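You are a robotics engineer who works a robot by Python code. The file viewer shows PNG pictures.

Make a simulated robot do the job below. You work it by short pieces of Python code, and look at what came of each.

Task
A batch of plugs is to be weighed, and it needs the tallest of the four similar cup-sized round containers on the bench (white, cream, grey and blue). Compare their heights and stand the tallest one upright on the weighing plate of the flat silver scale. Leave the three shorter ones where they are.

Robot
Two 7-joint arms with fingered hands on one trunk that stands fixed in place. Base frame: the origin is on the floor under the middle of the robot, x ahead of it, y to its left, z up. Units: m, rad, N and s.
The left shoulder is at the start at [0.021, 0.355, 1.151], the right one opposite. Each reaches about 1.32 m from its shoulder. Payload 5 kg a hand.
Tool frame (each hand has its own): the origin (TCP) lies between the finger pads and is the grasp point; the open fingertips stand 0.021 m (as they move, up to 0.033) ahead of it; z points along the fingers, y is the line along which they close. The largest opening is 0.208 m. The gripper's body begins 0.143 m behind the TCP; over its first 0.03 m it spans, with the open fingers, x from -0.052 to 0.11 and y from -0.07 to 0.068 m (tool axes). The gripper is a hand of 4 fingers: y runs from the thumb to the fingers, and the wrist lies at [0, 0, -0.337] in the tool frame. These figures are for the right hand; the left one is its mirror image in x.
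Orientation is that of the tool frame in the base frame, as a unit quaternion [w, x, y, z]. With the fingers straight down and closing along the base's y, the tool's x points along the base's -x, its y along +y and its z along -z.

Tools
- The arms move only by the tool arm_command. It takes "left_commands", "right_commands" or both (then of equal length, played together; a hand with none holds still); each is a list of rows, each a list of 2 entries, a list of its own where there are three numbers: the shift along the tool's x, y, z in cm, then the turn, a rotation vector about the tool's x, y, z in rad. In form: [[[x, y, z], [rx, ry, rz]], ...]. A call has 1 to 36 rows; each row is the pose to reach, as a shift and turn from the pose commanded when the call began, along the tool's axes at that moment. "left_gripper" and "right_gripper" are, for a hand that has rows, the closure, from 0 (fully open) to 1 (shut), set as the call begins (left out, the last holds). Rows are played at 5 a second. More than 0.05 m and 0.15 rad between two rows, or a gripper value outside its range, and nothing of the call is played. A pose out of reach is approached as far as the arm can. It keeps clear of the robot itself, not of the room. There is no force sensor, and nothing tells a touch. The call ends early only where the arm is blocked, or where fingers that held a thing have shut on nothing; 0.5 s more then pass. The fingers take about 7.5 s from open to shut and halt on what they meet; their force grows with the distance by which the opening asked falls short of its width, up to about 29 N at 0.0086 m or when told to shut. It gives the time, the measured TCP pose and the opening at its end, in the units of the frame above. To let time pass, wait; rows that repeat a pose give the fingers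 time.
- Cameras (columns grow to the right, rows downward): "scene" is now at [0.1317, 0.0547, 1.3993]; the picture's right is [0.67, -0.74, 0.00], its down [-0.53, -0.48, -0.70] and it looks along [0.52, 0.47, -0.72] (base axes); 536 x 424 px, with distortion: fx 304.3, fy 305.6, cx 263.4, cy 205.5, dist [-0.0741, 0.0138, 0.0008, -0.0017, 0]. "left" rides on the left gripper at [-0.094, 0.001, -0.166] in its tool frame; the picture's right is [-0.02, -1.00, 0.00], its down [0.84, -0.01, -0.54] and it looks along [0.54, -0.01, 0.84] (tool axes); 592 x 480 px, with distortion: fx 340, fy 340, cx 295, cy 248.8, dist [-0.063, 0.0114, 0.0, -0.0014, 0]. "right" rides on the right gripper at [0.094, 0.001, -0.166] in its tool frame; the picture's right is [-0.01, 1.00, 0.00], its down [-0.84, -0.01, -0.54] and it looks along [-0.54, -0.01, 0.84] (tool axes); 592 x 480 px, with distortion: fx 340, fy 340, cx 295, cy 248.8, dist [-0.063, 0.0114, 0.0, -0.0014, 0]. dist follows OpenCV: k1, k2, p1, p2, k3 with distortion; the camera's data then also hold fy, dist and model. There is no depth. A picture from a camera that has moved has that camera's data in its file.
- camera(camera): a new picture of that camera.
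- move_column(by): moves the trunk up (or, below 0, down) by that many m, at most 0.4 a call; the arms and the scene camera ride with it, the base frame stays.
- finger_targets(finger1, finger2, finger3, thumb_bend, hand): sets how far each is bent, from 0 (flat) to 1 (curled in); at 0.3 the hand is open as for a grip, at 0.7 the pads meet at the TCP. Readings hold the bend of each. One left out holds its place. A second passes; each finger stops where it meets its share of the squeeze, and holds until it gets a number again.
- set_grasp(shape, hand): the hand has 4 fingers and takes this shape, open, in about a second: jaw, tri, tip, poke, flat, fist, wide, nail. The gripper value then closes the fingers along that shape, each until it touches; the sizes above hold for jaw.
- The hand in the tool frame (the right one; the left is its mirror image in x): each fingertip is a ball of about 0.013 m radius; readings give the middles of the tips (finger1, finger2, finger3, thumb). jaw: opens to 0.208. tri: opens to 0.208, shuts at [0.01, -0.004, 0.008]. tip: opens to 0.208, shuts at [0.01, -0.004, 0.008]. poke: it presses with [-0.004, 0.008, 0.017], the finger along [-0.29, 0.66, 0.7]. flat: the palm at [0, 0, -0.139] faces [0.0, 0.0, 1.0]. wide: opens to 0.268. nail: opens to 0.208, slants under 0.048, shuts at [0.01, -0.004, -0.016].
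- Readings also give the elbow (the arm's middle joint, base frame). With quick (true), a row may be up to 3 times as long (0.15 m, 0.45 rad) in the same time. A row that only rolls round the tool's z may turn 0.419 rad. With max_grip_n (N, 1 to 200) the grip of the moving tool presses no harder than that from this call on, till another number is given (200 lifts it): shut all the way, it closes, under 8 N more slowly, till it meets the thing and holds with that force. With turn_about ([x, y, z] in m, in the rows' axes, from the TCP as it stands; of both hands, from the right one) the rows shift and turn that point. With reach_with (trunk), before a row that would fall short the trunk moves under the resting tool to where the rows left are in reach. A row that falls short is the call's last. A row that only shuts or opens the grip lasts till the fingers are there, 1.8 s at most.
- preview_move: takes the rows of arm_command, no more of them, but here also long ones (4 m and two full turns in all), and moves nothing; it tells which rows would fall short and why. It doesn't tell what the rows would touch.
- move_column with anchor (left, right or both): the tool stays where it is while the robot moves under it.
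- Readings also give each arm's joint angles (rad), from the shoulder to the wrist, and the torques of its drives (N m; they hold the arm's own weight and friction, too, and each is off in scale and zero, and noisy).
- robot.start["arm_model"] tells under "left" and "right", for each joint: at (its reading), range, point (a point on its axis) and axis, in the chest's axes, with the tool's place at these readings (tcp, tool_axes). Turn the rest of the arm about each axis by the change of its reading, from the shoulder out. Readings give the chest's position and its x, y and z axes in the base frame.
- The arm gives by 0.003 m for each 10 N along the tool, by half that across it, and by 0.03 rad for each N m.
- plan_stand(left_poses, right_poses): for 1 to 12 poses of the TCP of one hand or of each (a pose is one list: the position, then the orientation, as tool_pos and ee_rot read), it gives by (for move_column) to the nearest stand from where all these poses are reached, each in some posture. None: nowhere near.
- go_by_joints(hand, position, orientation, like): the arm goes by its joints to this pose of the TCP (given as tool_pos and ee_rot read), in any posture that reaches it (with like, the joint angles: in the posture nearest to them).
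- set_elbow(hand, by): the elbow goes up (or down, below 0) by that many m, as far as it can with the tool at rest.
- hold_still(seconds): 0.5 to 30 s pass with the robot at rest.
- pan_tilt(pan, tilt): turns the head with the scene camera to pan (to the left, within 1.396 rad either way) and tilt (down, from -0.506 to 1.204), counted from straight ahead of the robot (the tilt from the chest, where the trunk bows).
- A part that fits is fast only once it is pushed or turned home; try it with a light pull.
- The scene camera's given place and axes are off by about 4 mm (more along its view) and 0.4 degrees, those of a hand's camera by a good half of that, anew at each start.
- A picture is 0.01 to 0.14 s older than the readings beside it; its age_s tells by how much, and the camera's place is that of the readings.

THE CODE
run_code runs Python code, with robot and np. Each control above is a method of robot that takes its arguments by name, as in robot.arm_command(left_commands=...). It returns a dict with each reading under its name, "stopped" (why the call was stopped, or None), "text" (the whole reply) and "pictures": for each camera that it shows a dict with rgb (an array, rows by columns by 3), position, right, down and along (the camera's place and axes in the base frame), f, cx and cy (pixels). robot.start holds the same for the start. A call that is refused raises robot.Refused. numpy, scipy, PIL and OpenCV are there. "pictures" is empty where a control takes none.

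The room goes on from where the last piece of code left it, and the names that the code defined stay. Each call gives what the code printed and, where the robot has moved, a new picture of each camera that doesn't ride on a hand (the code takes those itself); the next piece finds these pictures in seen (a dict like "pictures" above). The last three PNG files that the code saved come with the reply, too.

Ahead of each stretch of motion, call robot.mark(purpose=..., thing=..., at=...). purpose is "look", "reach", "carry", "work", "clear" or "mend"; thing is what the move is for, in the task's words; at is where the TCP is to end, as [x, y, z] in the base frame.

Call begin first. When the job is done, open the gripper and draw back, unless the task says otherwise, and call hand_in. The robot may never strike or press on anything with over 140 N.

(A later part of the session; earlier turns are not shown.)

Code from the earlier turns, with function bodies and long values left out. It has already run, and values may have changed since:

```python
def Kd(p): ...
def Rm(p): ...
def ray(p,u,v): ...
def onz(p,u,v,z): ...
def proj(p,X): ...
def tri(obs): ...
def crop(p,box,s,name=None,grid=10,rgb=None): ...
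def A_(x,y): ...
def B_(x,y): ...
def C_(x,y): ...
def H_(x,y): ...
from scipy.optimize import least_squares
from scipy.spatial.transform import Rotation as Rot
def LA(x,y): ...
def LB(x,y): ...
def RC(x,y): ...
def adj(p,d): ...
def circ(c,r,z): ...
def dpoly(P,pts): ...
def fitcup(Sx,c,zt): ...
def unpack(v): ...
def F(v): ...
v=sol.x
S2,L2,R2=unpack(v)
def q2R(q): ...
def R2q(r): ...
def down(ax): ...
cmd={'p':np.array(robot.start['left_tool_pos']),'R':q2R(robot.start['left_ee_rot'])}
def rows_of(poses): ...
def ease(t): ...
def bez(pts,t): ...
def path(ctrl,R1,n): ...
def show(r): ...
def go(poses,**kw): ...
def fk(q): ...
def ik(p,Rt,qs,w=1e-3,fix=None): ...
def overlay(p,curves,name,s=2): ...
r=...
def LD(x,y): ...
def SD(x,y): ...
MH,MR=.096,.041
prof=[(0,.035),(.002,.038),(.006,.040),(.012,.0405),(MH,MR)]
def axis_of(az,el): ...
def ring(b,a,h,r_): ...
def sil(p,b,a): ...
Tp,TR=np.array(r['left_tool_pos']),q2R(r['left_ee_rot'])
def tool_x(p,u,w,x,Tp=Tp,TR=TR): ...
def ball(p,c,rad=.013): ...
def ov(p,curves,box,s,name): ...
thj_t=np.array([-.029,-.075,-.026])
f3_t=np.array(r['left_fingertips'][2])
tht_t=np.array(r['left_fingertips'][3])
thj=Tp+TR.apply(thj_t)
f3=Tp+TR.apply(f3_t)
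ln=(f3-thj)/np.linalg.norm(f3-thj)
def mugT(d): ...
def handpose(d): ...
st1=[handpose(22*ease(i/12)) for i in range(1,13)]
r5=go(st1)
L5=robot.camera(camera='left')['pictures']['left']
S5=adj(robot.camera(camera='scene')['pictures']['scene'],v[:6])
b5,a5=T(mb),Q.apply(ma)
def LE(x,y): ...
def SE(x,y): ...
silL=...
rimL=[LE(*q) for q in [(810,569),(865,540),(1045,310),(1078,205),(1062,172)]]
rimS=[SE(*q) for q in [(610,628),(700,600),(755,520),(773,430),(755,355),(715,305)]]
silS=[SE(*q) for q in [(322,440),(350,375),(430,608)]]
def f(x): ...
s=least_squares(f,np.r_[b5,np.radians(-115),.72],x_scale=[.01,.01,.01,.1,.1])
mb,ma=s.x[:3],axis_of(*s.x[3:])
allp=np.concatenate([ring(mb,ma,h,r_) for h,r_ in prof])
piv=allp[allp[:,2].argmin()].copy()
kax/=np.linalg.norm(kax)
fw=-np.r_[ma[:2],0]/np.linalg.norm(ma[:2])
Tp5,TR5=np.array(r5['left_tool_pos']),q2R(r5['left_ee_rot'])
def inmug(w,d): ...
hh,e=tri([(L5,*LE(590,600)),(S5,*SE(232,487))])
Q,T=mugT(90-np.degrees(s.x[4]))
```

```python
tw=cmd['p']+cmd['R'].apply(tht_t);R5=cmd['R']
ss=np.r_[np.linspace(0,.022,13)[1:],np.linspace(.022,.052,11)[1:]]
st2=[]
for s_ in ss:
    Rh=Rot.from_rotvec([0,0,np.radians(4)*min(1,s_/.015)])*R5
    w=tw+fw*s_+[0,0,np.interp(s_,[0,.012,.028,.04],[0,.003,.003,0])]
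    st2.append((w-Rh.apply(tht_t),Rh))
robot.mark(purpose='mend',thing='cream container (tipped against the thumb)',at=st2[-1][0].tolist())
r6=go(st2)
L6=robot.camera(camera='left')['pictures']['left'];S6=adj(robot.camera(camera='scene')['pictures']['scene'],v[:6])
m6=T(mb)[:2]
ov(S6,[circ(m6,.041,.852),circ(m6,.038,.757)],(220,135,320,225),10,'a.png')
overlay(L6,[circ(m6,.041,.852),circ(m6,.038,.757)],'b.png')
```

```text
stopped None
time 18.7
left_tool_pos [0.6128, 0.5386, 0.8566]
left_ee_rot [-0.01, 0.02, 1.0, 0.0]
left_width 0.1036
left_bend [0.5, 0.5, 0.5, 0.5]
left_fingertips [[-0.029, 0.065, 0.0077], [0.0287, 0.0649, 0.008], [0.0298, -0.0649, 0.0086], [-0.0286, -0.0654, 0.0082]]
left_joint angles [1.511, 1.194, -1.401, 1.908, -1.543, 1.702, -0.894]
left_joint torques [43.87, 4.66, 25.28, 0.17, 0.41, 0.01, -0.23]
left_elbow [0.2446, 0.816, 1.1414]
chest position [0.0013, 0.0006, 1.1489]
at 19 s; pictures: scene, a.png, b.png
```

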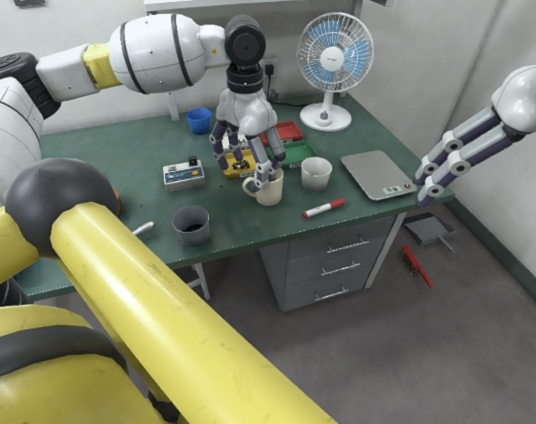

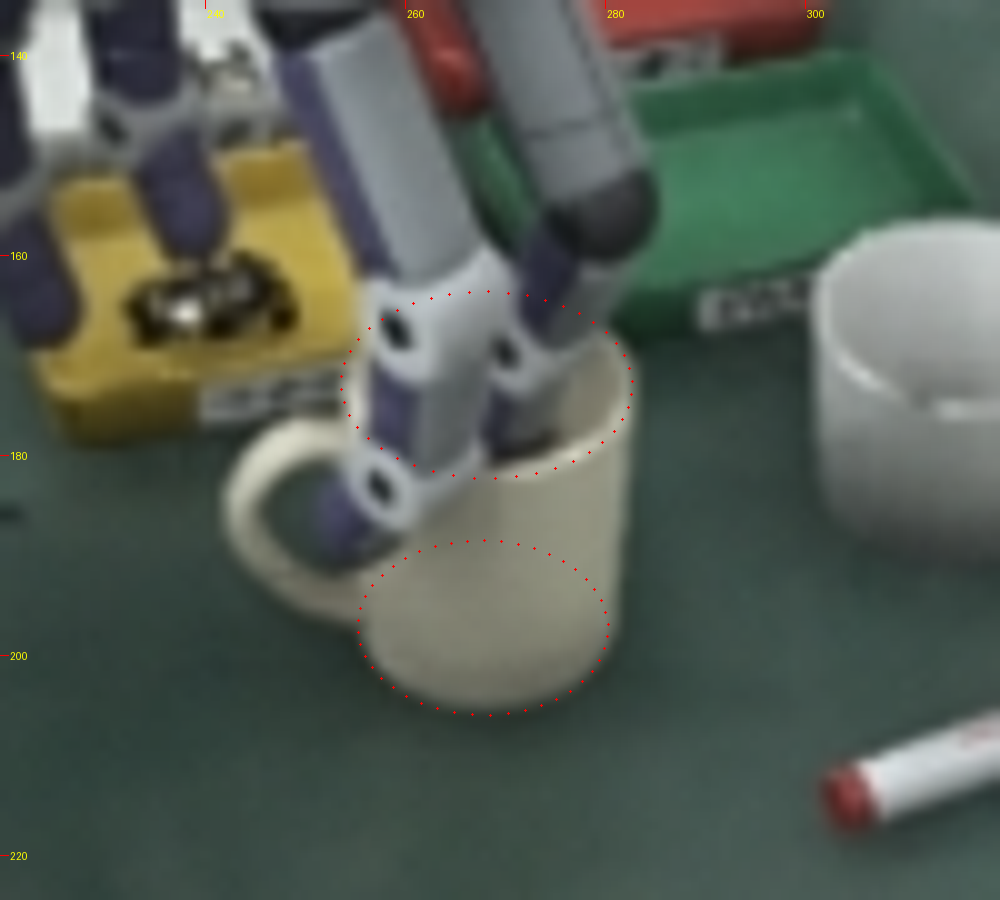

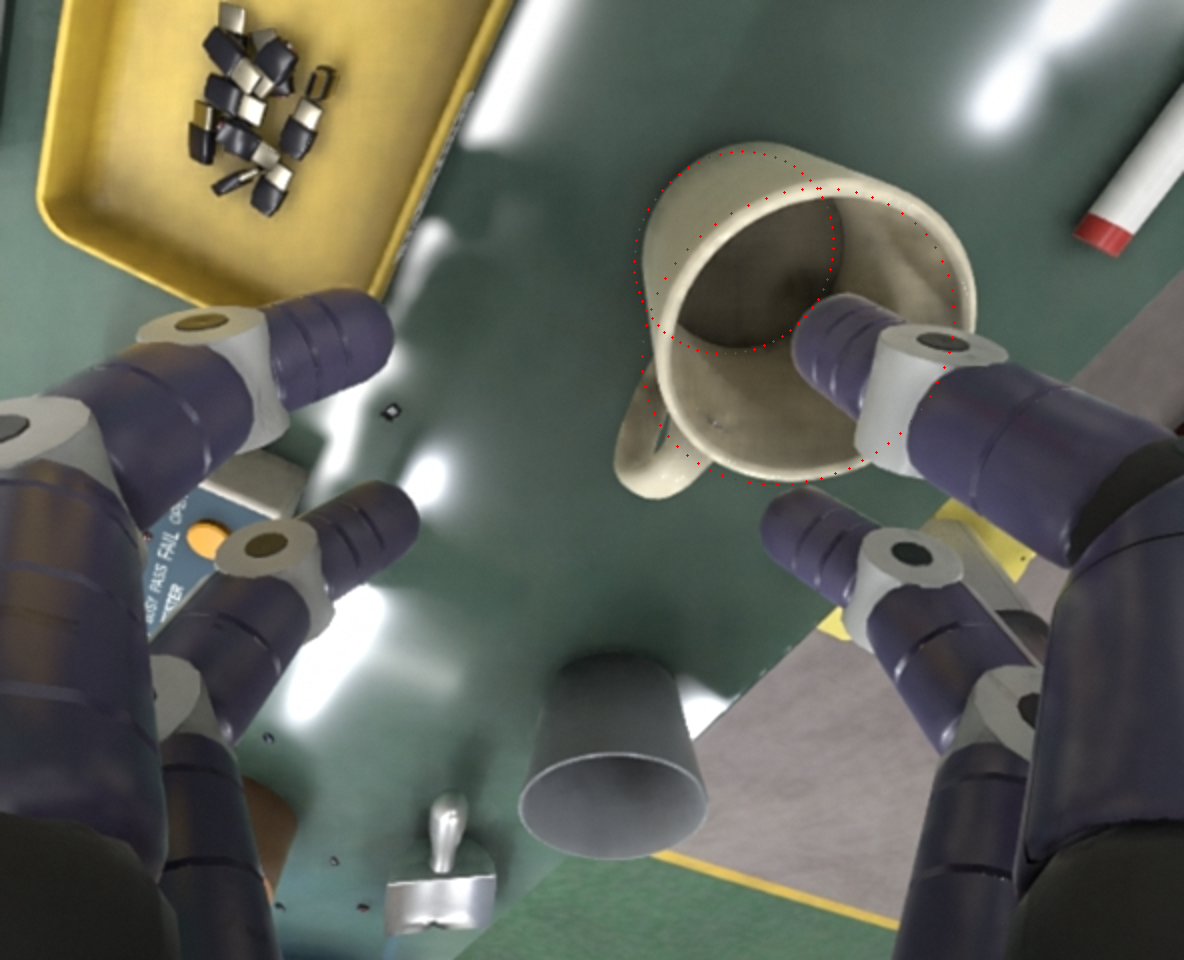

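```python
rim6=[H_(*q) for q in [(657,350),(690,252),(760,198),(835,180),(925,203),(977,300),(795,482),(700,452),(850,471)]]
def fitrim(p,pts,x0,z=.852):
    s=least_squares(lambda m:dpoly(proj(p,circ(m[:2],m[2],z)),pts),[x0[0],x0[1],.041],x_scale=.01);return s.x,np.abs(s.fun).max()
x,e=fitrim(L6,rim6,m6);print(x,e);mug=x[:2]
h=onz(L6,*H_(648,485),.817);ha=np.degrees(np.arctan2(*(h[:2]-mug)[::-1]));print(h,ha)
assert 135<ha<160 and np.linalg.norm(mug-m6)<.01
Rg=down(ha)
p0,R0=cmd['p'].copy(),cmd['R'];rv=(R0.inv()*Rg).as_rotvec()
st=[];n=13
for i in range(1,n+1):
    t=i/n;u=ease(np.clip((t-.27)/.73,0,1))
    z=p0[2]+(.897-p0[2])*ease(min(1,t/.4))-(.897-.886)*ease(np.clip((t-.7)/.3,0,1))
    st.append((np.r_[p0[:2]+(mug-p0[:2])*u,z],R0*Rot.from_rotvec(rv*u)))
robot.mark(purpose='mend',thing='cream container (grip anew)',at=st[-1][0].tolist())
r7=go(st)
L7=robot.camera(camera='left')['pictures']['left'];S7=adj(robot.camera(camera='scene')['pictures']['scene'],v[:6])
ov(S7,[circ(mug,.041,.852),circ(mug,.038,.757)],(220,125,320,215),10,'a.png')
overlay(L7,[circ(mug,.041,.852),circ(mug,.038,.757)],'b.png')
```

```text
[0.6437 0.48   0.0418] 1.4257769093105734
[0.5793 0.52   0.817 ] 148.13458688798713
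stopped None
time 21.8
left_tool_pos [0.6451, 0.4794, 0.8866]
left_ee_rot [-0.002, 0.276, 0.961, -0.001]
left_width 0.1036
left_bend [0.5, 0.5, 0.5, 0.5]
left_fingertips [[-0.029, 0.065, 0.0077], [0.0287, 0.0649, 0.008], [0.0298, -0.0649, 0.0086], [-0.0286, -0.0654, 0.0082]]
left_joint angles [1.538, 1.075, -1.375, 1.869, -1.536, 1.735, -1.335]
left_joint torques [48.64, 3.14, 25.82, 0.03, -0.02, -0.07, -0.36]
left_elbow [0.2931, 0.7867, 1.1472]
chest position [0.0004, -0.0013, 1.1509]
at 22 s; pictures: scene, a.png, b.png
```

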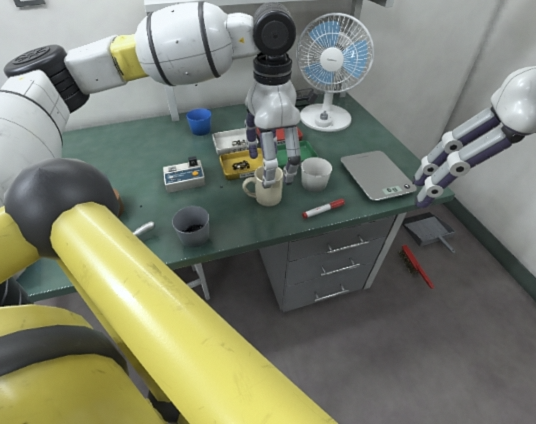

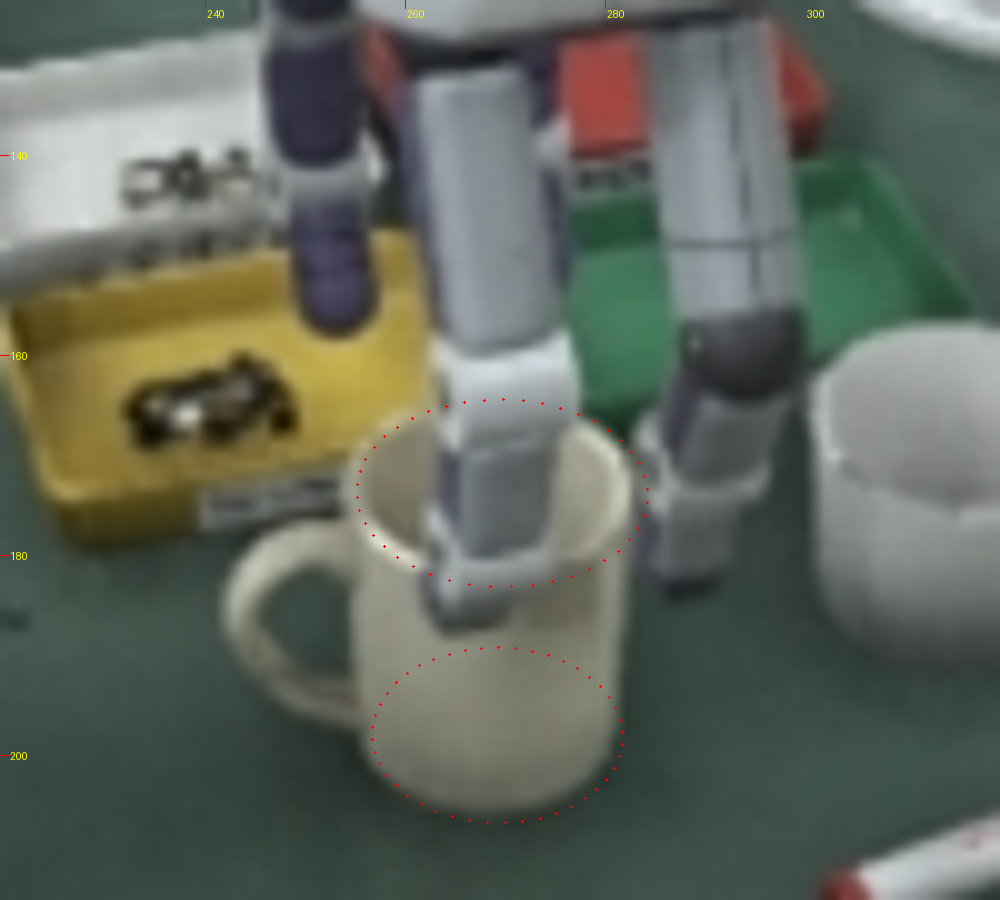

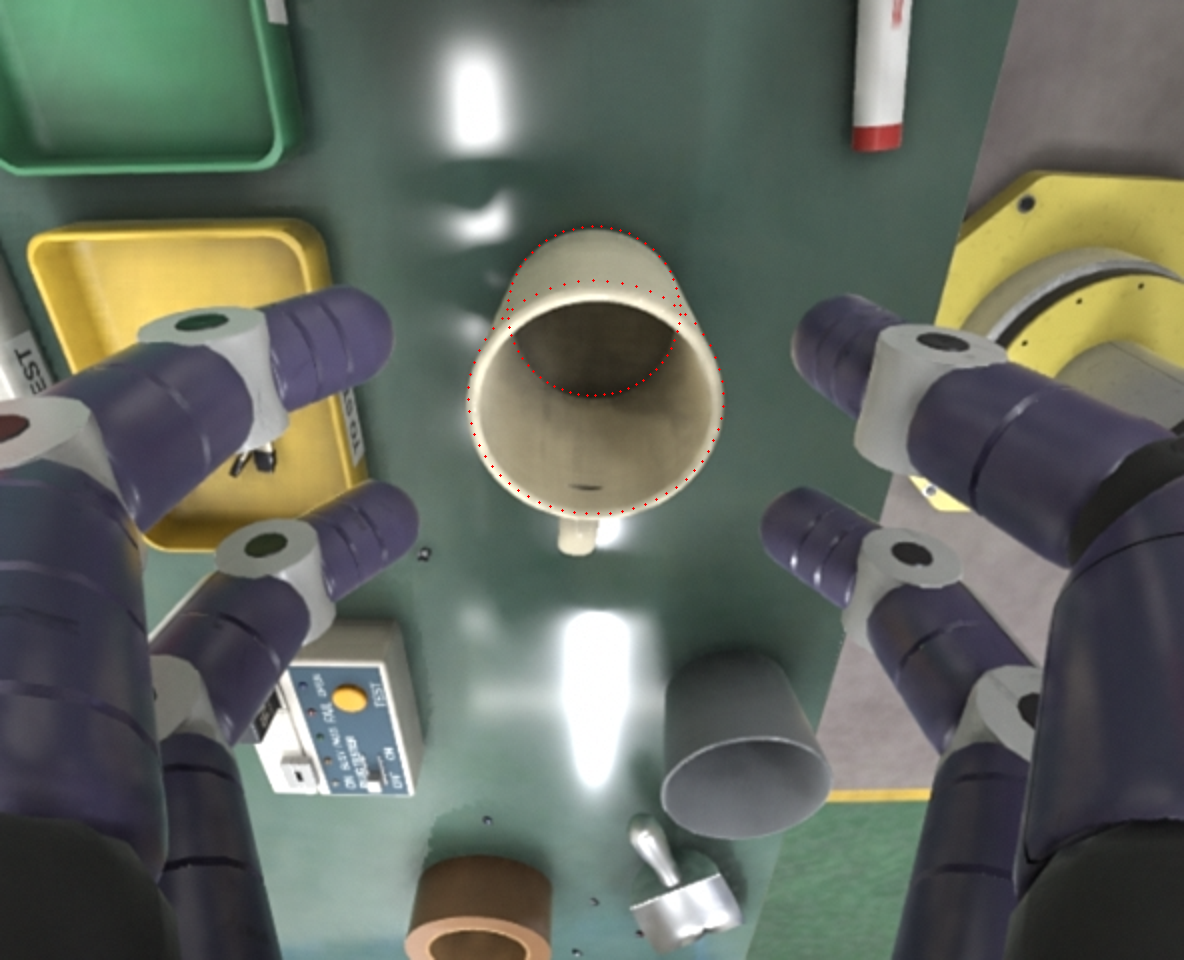

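```python
mug=mug+Rg.apply([.003,0,0])[:2];zg=.828
robot.mark(purpose='reach',thing='cream container (the tallest)',at=[float(mug[0]),float(mug[1]),zg])
r8=go(path([np.r_[mug,zg]],Rg,8))
L8=robot.camera(camera='left')['pictures']['left'];S8=adj(robot.camera(camera='scene')['pictures']['scene'],v[:6])
ov(S8,[circ(mug,.041,.852),circ(mug,.038,.757)],(220,125,320,215),8,'a.png')
overlay(L8,[circ(mug,.041,.852),circ(mug,.041,.82)],'b.png')
```

```text
stopped None
time 23.6
left_tool_pos [0.6418, 0.4817, 0.8269]
left_ee_rot [-0.002, 0.276, 0.961, -0.001]
left_width 0.1036
left_bend [0.5, 0.5, 0.5, 0.5]
left_fingertips [[-0.029, 0.065, 0.0077], [0.0287, 0.0649, 0.008], [0.0298, -0.0649, 0.0086], [-0.0286, -0.0654, 0.0082]]
left_joint angles [1.496, 1.091, -1.436, 1.887, -1.58, 1.648, -1.337]
left_joint torques [48.68, 3.81, 25.99, -0.04, 0.11, 0.16, -0.37]
left_elbow [0.2877, 0.7896, 1.1288]
chest position [0.0016, 0.0, 1.1473]
at 24 s; pictures: scene, a.png, b.png
```

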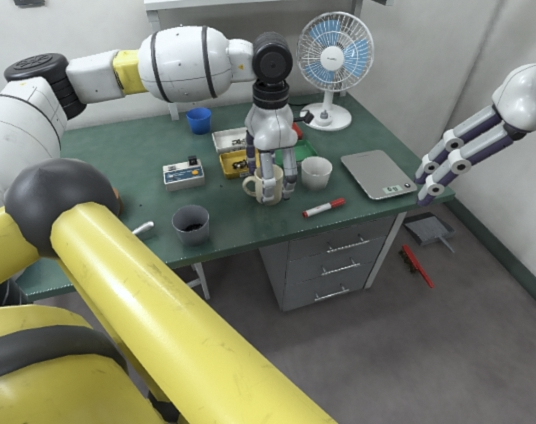

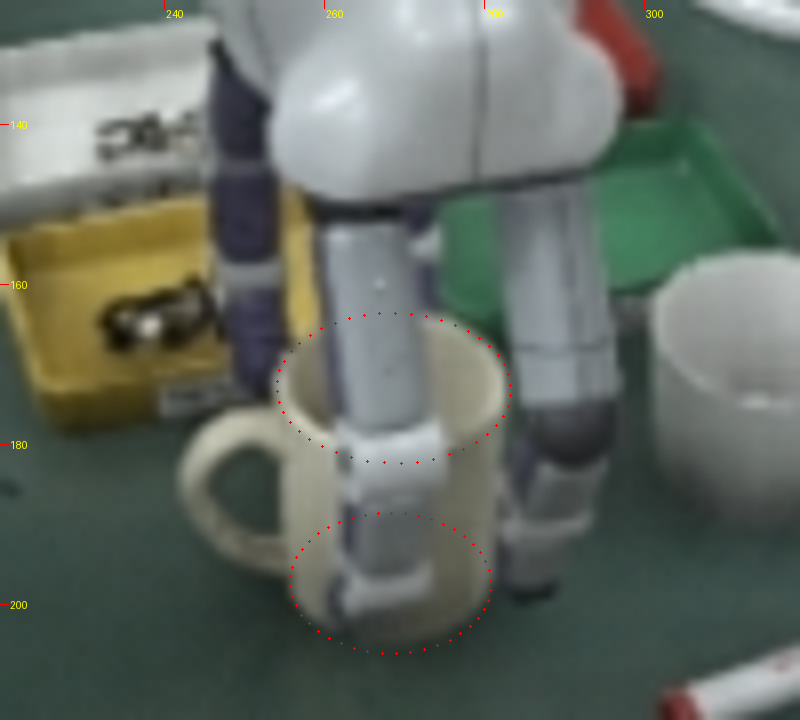

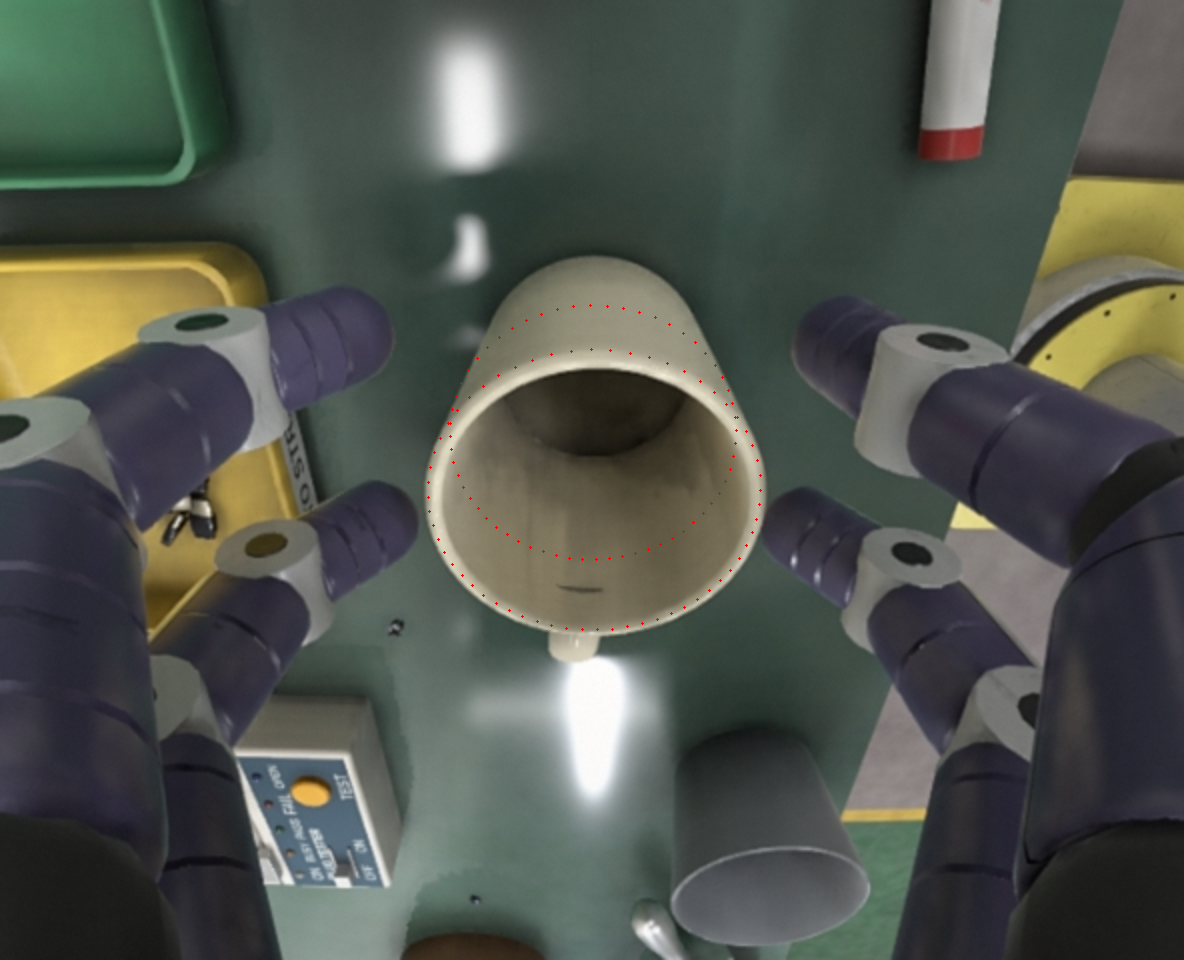

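```python
r9=go([(cmd['p'],cmd['R'])],left_gripper=1.0,max_grip_n=15)
L9=robot.camera(camera='left')['pictures']['left'];S9=adj(robot.camera(camera='scene')['pictures']['scene'],v[:6])
ov(S9,[circ(mug,.041,.852),circ(mug,.038,.757)],(220,125,320,215),8,'a.png')
overlay(L9,[circ(mug,.041,.852),circ(mug,.038,.757)],'b.png')
```

```text
stopped None
time 26.8
left_tool_pos [0.6419, 0.4817, 0.8273]
left_ee_rot [-0.002, 0.276, 0.961, -0.001]
left_width 0.0538
left_bend [0.6, 0.6, 0.6, 0.6]
left_fingertips [[-0.0293, 0.0379, 0.0083], [0.0291, 0.04, 0.008], [0.0288, -0.0389, 0.0071], [-0.0301, -0.0381, 0.008]]
left_joint angles [1.496, 1.093, -1.436, 1.888, -1.58, 1.646, -1.337]
left_joint torques [50.73, 4.93, 28.0, 0.73, 0.08, 0.15, -0.63]
left_elbow [0.2909, 0.791, 1.1312]
chest position [0.0016, 0.0001, 1.1473]
at 27 s; pictures: scene, a.png, b.png
```

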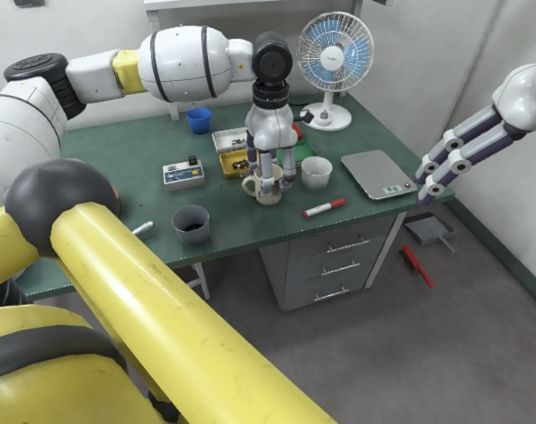

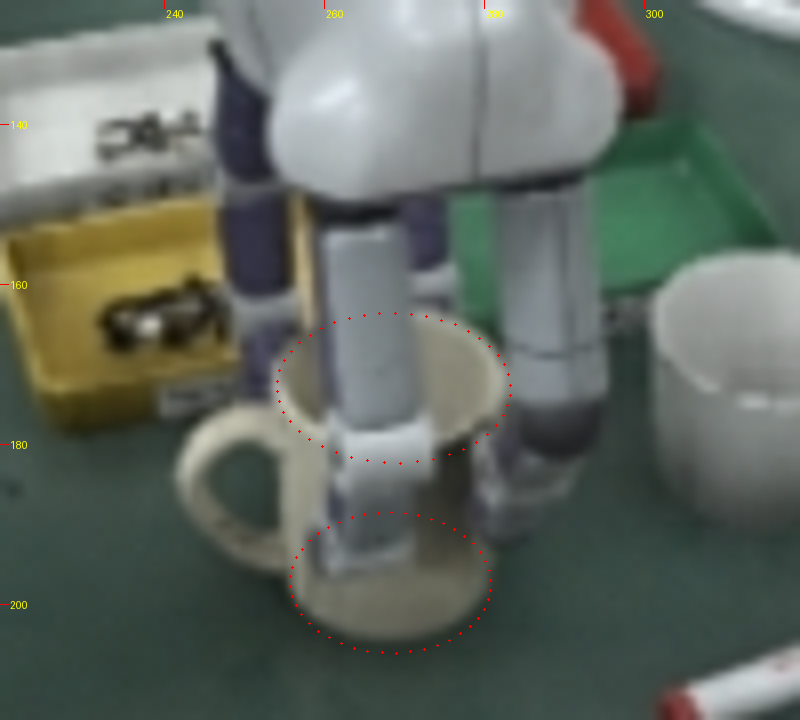

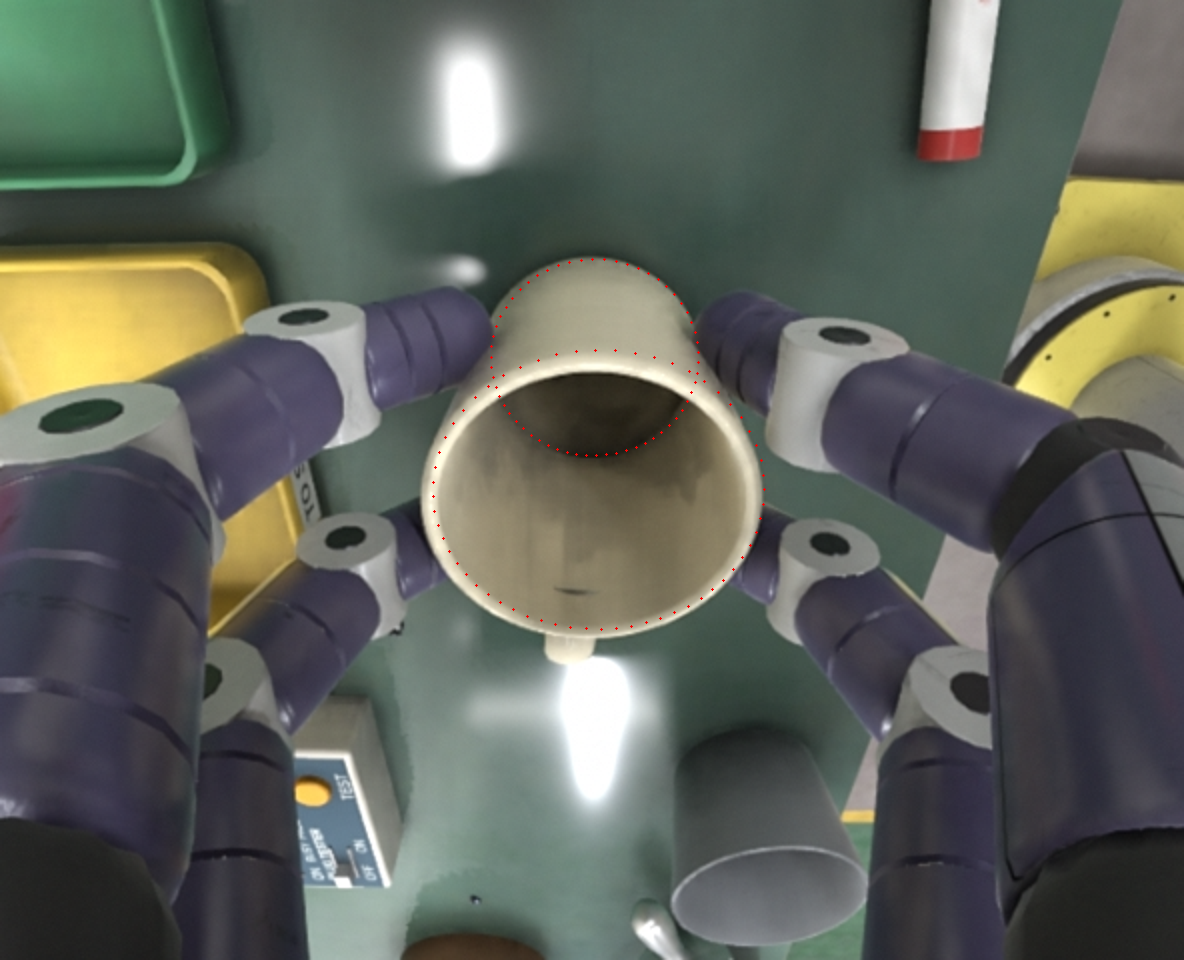

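```python
tgt=np.array([.957,.294])
dirn=(tgt-mug)/np.linalg.norm(tgt-mug)
robot.mark(purpose='carry',thing='cream container (the tallest)',at=[float(tgt[0]),float(tgt[1]),.848])
r10=go(path([np.r_[mug,.90],np.r_[mug+dirn*.015,.935]],Rg,9))
L10=robot.camera(camera='left')['pictures']['left'];S10=adj(robot.camera(camera='scene')['pictures']['scene'],v[:6])
c=np.array(r10['left_tool_pos']);dz=c[2]-r9['left_tool_pos'][2]
ov(S10,[circ(c,.041,.853+dz),circ(c,.038,.757+dz)],(220,100,340,200),8,'a.png')
overlay(L10,[circ(c,.041,.852+dz),circ(c,.038,.757+dz)],'b.png')
```

```text
stopped None
time 29.7
left_tool_pos [0.6546, 0.4731, 0.934]
left_ee_rot [-0.001, 0.276, 0.961, -0.002]
left_width 0.0538
left_bend [0.6, 0.6, 0.6, 0.6]
left_fingertips [[-0.0293, 0.0379, 0.0083], [0.0291, 0.04, 0.008], [0.0288, -0.0389, 0.0071], [-0.0301, -0.0381, 0.008]]
left_joint angles [1.609, 1.042, -1.37, 1.831, -1.489, 1.791, -1.33]
left_joint torques [52.59, 1.96, 26.5, -2.0, 0.14, -0.17, -0.33]
left_elbow [0.3094, 0.7776, 1.166]
chest position [0.0002, 0.0006, 1.1486]
at 30 s; pictures: scene, a.png, b.png
```

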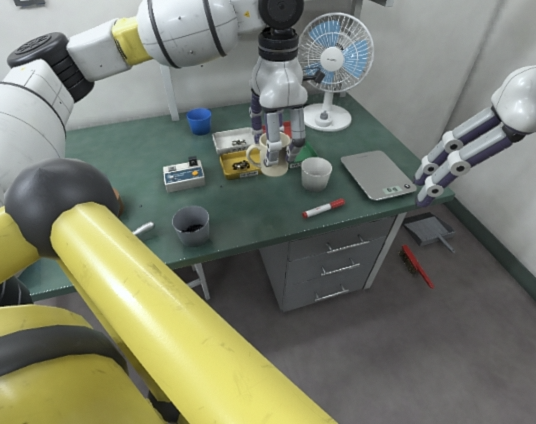

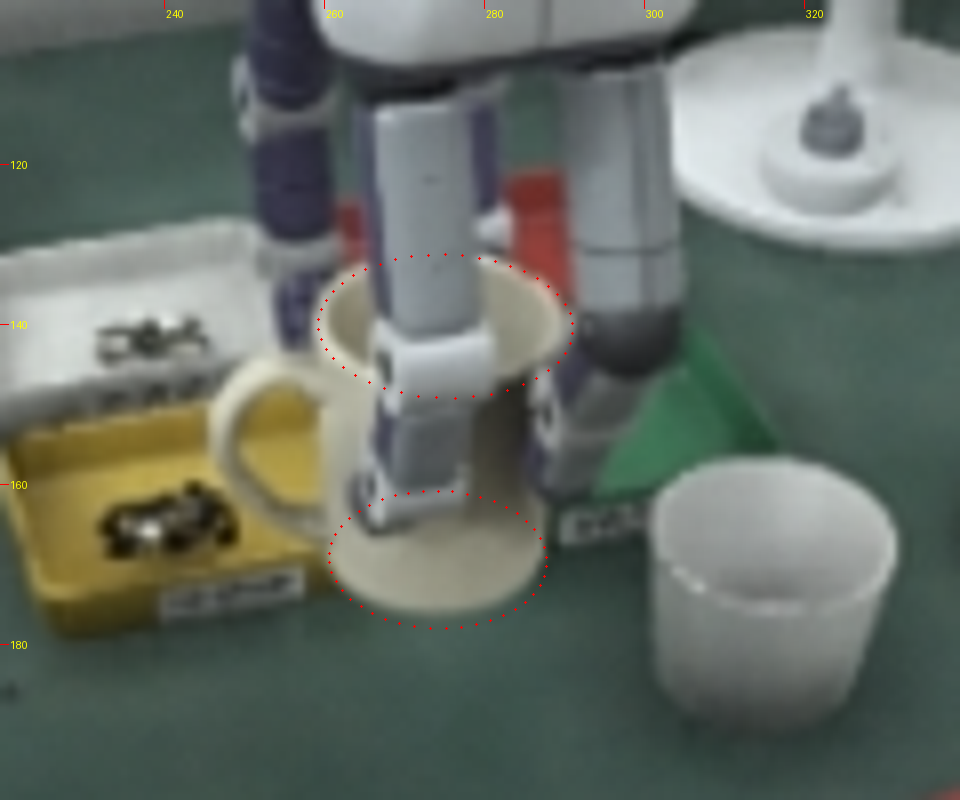

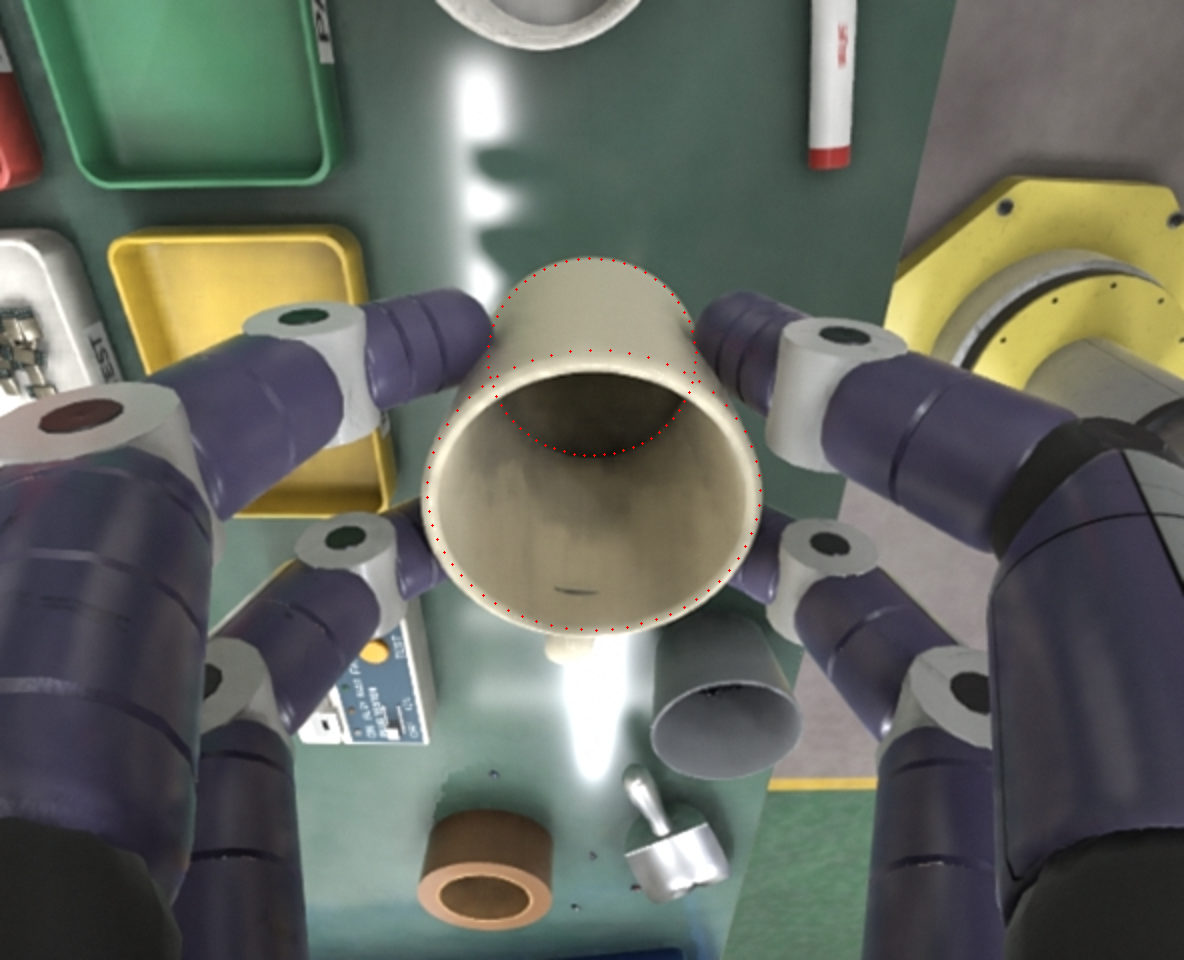

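```python
st=path([np.r_[mug+dirn*.12,.965],np.r_[tgt,.985],np.r_[tgt,.88]],Rg,22)
pv=robot.preview_move(left_commands=rows_of(st))['text'];print(pv)
assert 'every row is in reach' in pv
r11=go(st)
L11=robot.camera(camera='left')['pictures']['left'];S11=adj(robot.camera(camera='scene')['pictures']['scene'],v[:6]);R11=robot.camera(camera='right')['pictures']['right']
crop(S11,(310,100,440,210),8,'a.png')
overlay(L11,[],'b.png')
crop(R11,(280,255,460,480),5,'c.png')
```

```text
every row is in reach
left fingertips at the last pose, as now bent (base frame): [[1.002, 0.311, 0.871], [0.954, 0.343, 0.871], [0.912, 0.276, 0.871], [0.963, 0.246, 0.871]]
stopped None
time 34.6
left_tool_pos [0.9577, 0.2946, 0.8785]
left_ee_rot [-0.001, 0.275, 0.961, 0.001]
left_width 0.0538
left_bend [0.6, 0.6, 0.6, 0.6]
left_fingertips [[-0.0293, 0.0379, 0.0083], [0.0291, 0.04, 0.008], [0.0283, -0.0385, 0.0084], [-0.0301, -0.0381, 0.008]]
left_joint angles [1.606, 0.283, -1.454, 0.735, -1.646, 1.679, -1.681]
left_joint torques [81.83, 0.79, 17.32, 0.91, 0.01, -0.24, -0.31]
left_elbow [0.5209, 0.4609, 1.1695]
chest position [0.0004, 0.0005, 1.1482]
at 35 s; pictures: scene, a.png, b.png, c.png
```

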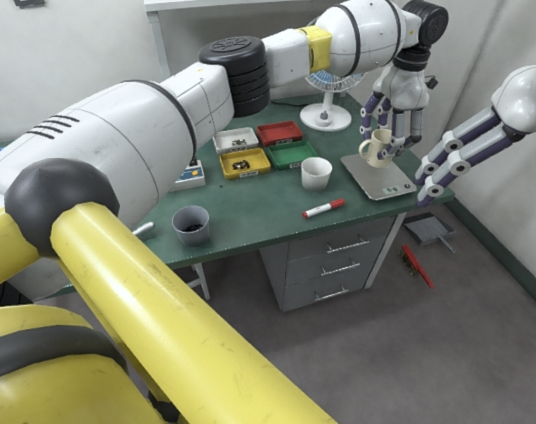

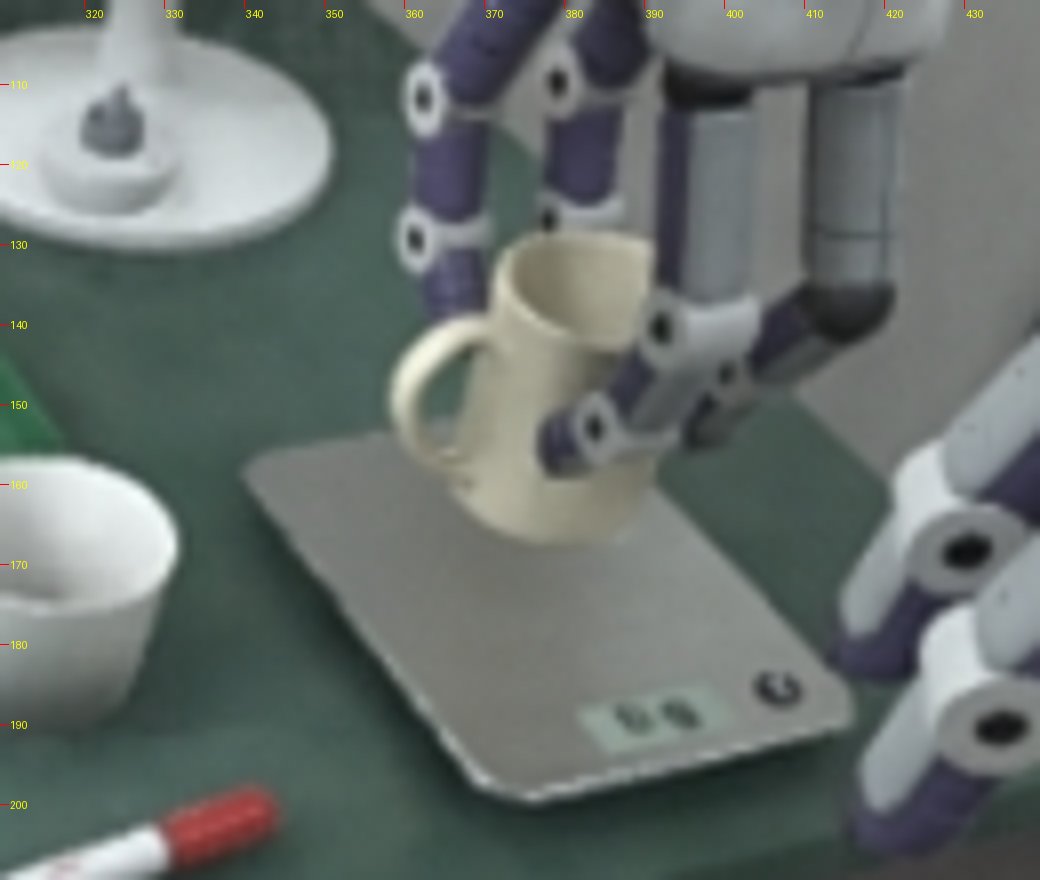

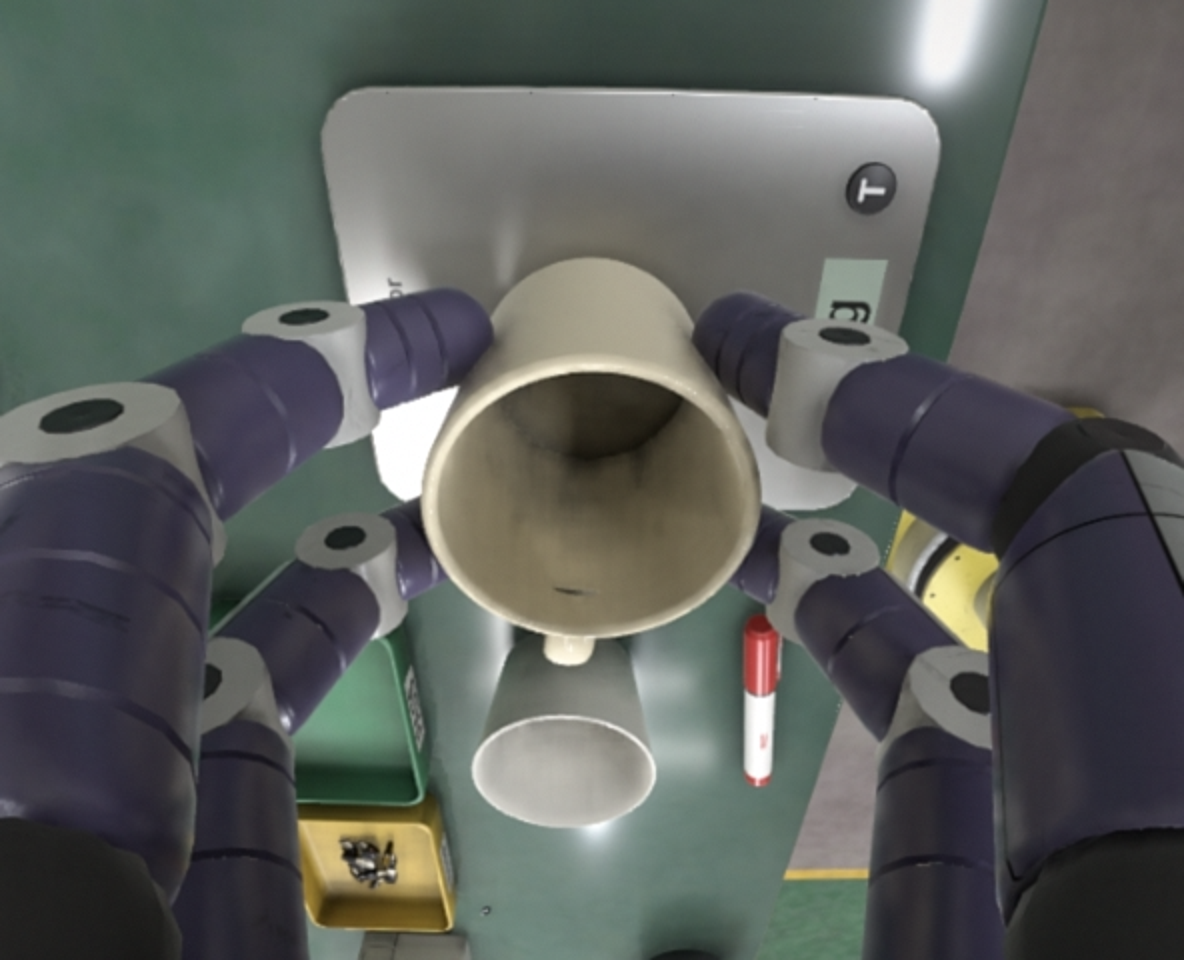

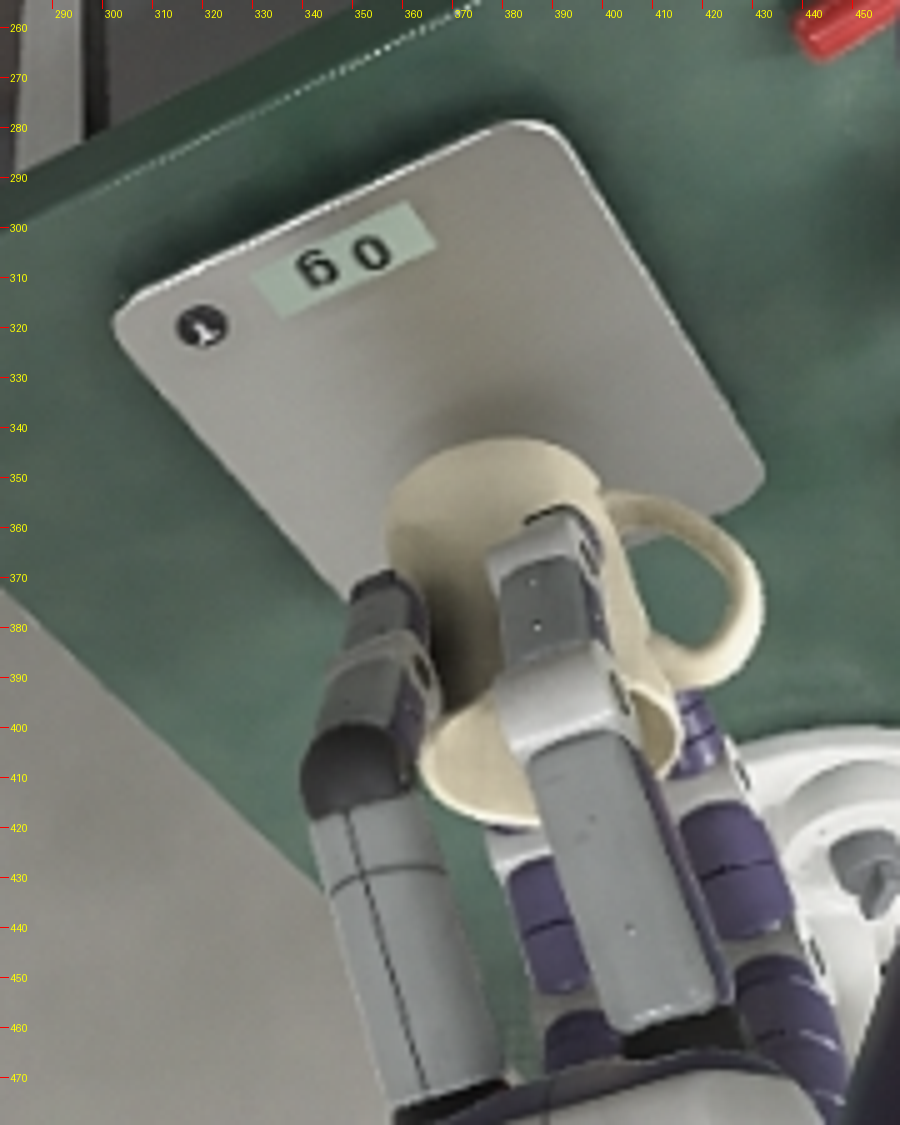

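```python
for n,a,b,c in [('tare',H_(871,188),RC(242,393),B_(936,412)),('d1',H_(887,261),RC(298,331),B_(902,451)),('d2',H_(825,259),RC(337,384),B_(868,407))]:
    print(n,tri([(L11,*a),(R2,*b)]),tri([(L11,*a),(S2,*c)]))
print('cap',tri([(L11,*H_(761,622)),(R2,*H_(884,524))]))
print('plug',tri([(L11,*H_(486,910)),(L10,*H_(494,773))]),tri([(L11,*H_(486,910)),(L8,*H_(396,628))]))
# held base as seen by the right camera, and at the grasp by the scene camera
def RF(x,y): return (280+x/5-.5,255+y/5-.5)
R11a=adj(R11,v[12:18]);c=np.array(r11['left_tool_pos'])
s=least_squares(lambda m:dpoly(proj(R11a,circ(c,.038,m[0])),[RF(*q) for q in [(515,437),(440,455),(570,452)]]),[.81]);print('base z',s.x,'tcp-base',c[2]-s.x)
```

```text
tare (array([0.953, 0.178, 0.778]), [array([-1. ,  1.6]), array([-0.7,  0.1])]) (array([0.9535, 0.1784, 0.7783]), [array([-1.6,  1.4]), array([0.5, 0.1])])
d1 (array([0.9247, 0.1814, 0.7779]), [array([-0.8,  1.2]), array([-0.6,  0. ])]) (array([0.9245, 0.1806, 0.7764]), [array([-0.5,  0.4]), array([0.2, 0. ])])
d2 (array([0.9378, 0.2018, 0.7779]), [array([-0.5,  0.8]), array([-0.4,  0. ])]) (array([0.938 , 0.2014, 0.7776]), [array([-0.2,  0.2]), array([0.1, 0. ])])
cap (array([0.7658, 0.3015, 0.7662]), [array([-0.6,  1.1]), array([-0.9, -0.3])])
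plug (array([-0.0212,  1.0968,  0.4013]), [array([5.7, 0.1]), array([-6.5, -0.2])]) (array([0.5821, 0.6229, 0.7644]), [array([ 0.4, -0.2]), array([-0.8,  0.3])])
base z [0.8151] tcp-base [0.0634]
at 35 s; pictures: none, as the robot has not moved
```

```python
r12=go(path([np.r_[tgt-[.002,.002],.848]],Rg,7))
R12=robot.camera(camera='right')['pictures']['right'];L12=robot.camera(camera='left')['pictures']['left']
crop(R12,(280,255,460,440),5,grid=0).rotate(180).save('c.png')
overlay(L12,[],'b.png',s=1)
```

```text
stopped None
time 36.5
left_tool_pos [0.9562, 0.2912, 0.8469]
left_ee_rot [-0.001, 0.275, 0.961, 0.001]
left_width 0.0538
left_bend [0.6, 0.6, 0.6, 0.6]
left_fingertips [[-0.0293, 0.0379, 0.0083], [0.0291, 0.04, 0.008], [0.0283, -0.0385, 0.0084], [-0.0301, -0.0381, 0.008]]
left_joint angles [1.573, 0.291, -1.461, 0.756, -1.653, 1.648, -1.669]
left_joint torques [81.61, 1.75, 18.49, 2.26, 0.11, -0.04, -0.41]
left_elbow [0.5187, 0.4632, 1.1534]
chest position [0.0003, 0.0006, 1.1482]
at 36 s; pictures: scene, c.png, b.png
```

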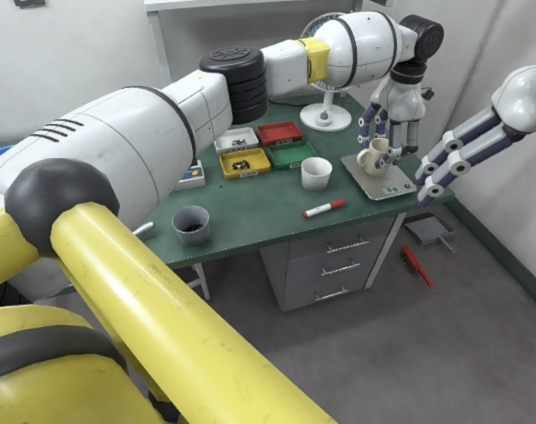

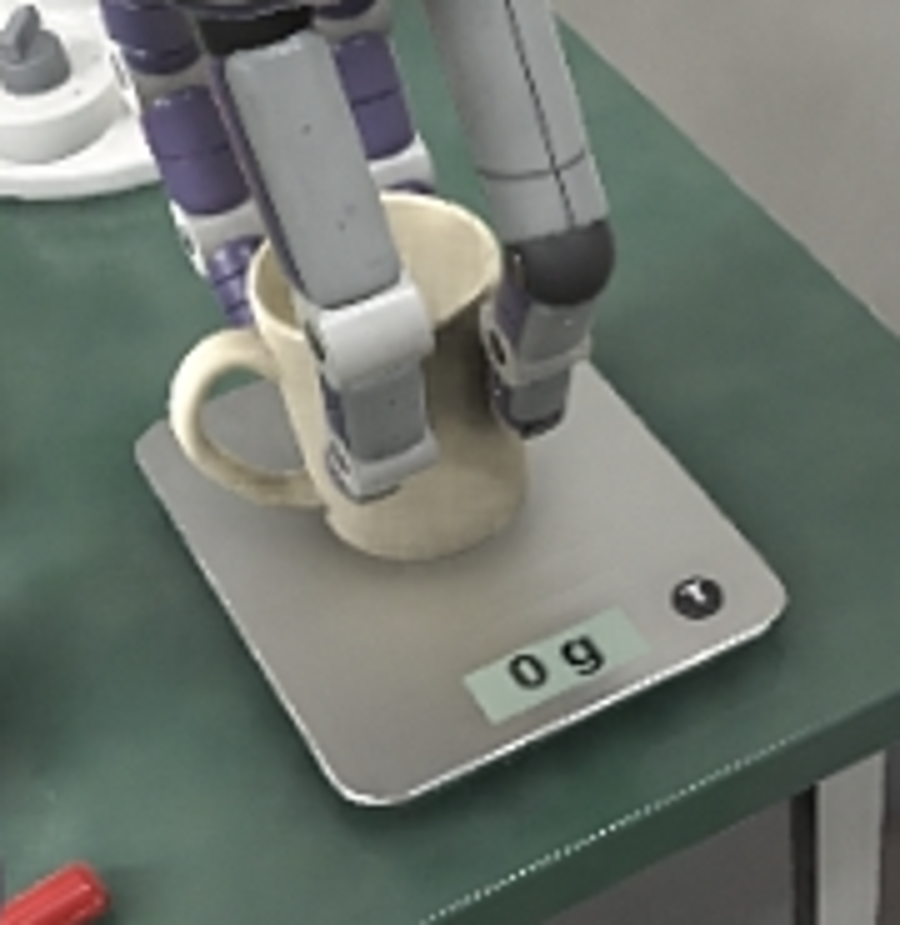

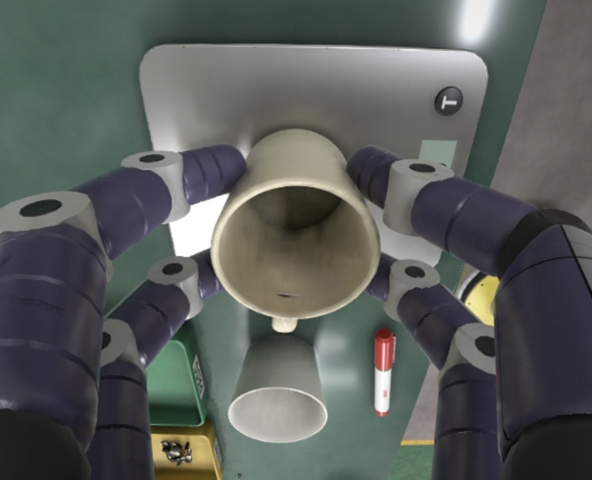

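```python
robot.mark(purpose='carry',thing='cream container (the tallest)',at=(cmd['p']-[0,0,.003]).tolist())
r13=go(path([cmd['p']-[0,0,.003]],Rg,2))
R13=robot.camera(camera='right')['pictures']['right']
crop(R13,(280,255,460,440),5,grid=0).rotate(180).save('c.png')
```

```text
stopped None
time 37.4
left_tool_pos [0.955, 0.2924, 0.8452]
left_ee_rot [-0.001, 0.275, 0.961, 0.001]
left_width 0.0538
left_bend [0.6, 0.6, 0.6, 0.6]
left_fingertips [[-0.0293, 0.0379, 0.0083], [0.0291, 0.04, 0.008], [0.0283, -0.0385, 0.0084], [-0.0301, -0.0381, 0.008]]
left_joint angles [1.569, 0.295, -1.461, 0.761, -1.655, 1.644, -1.667]
left_joint torques [80.85, 2.01, 18.84, 0.79, 0.02, -0.05, -0.34]
left_elbow [0.5163, 0.4675, 1.1505]
chest position [0.0003, 0.0005, 1.1482]
at 37 s; pictures: scene, c.png
```

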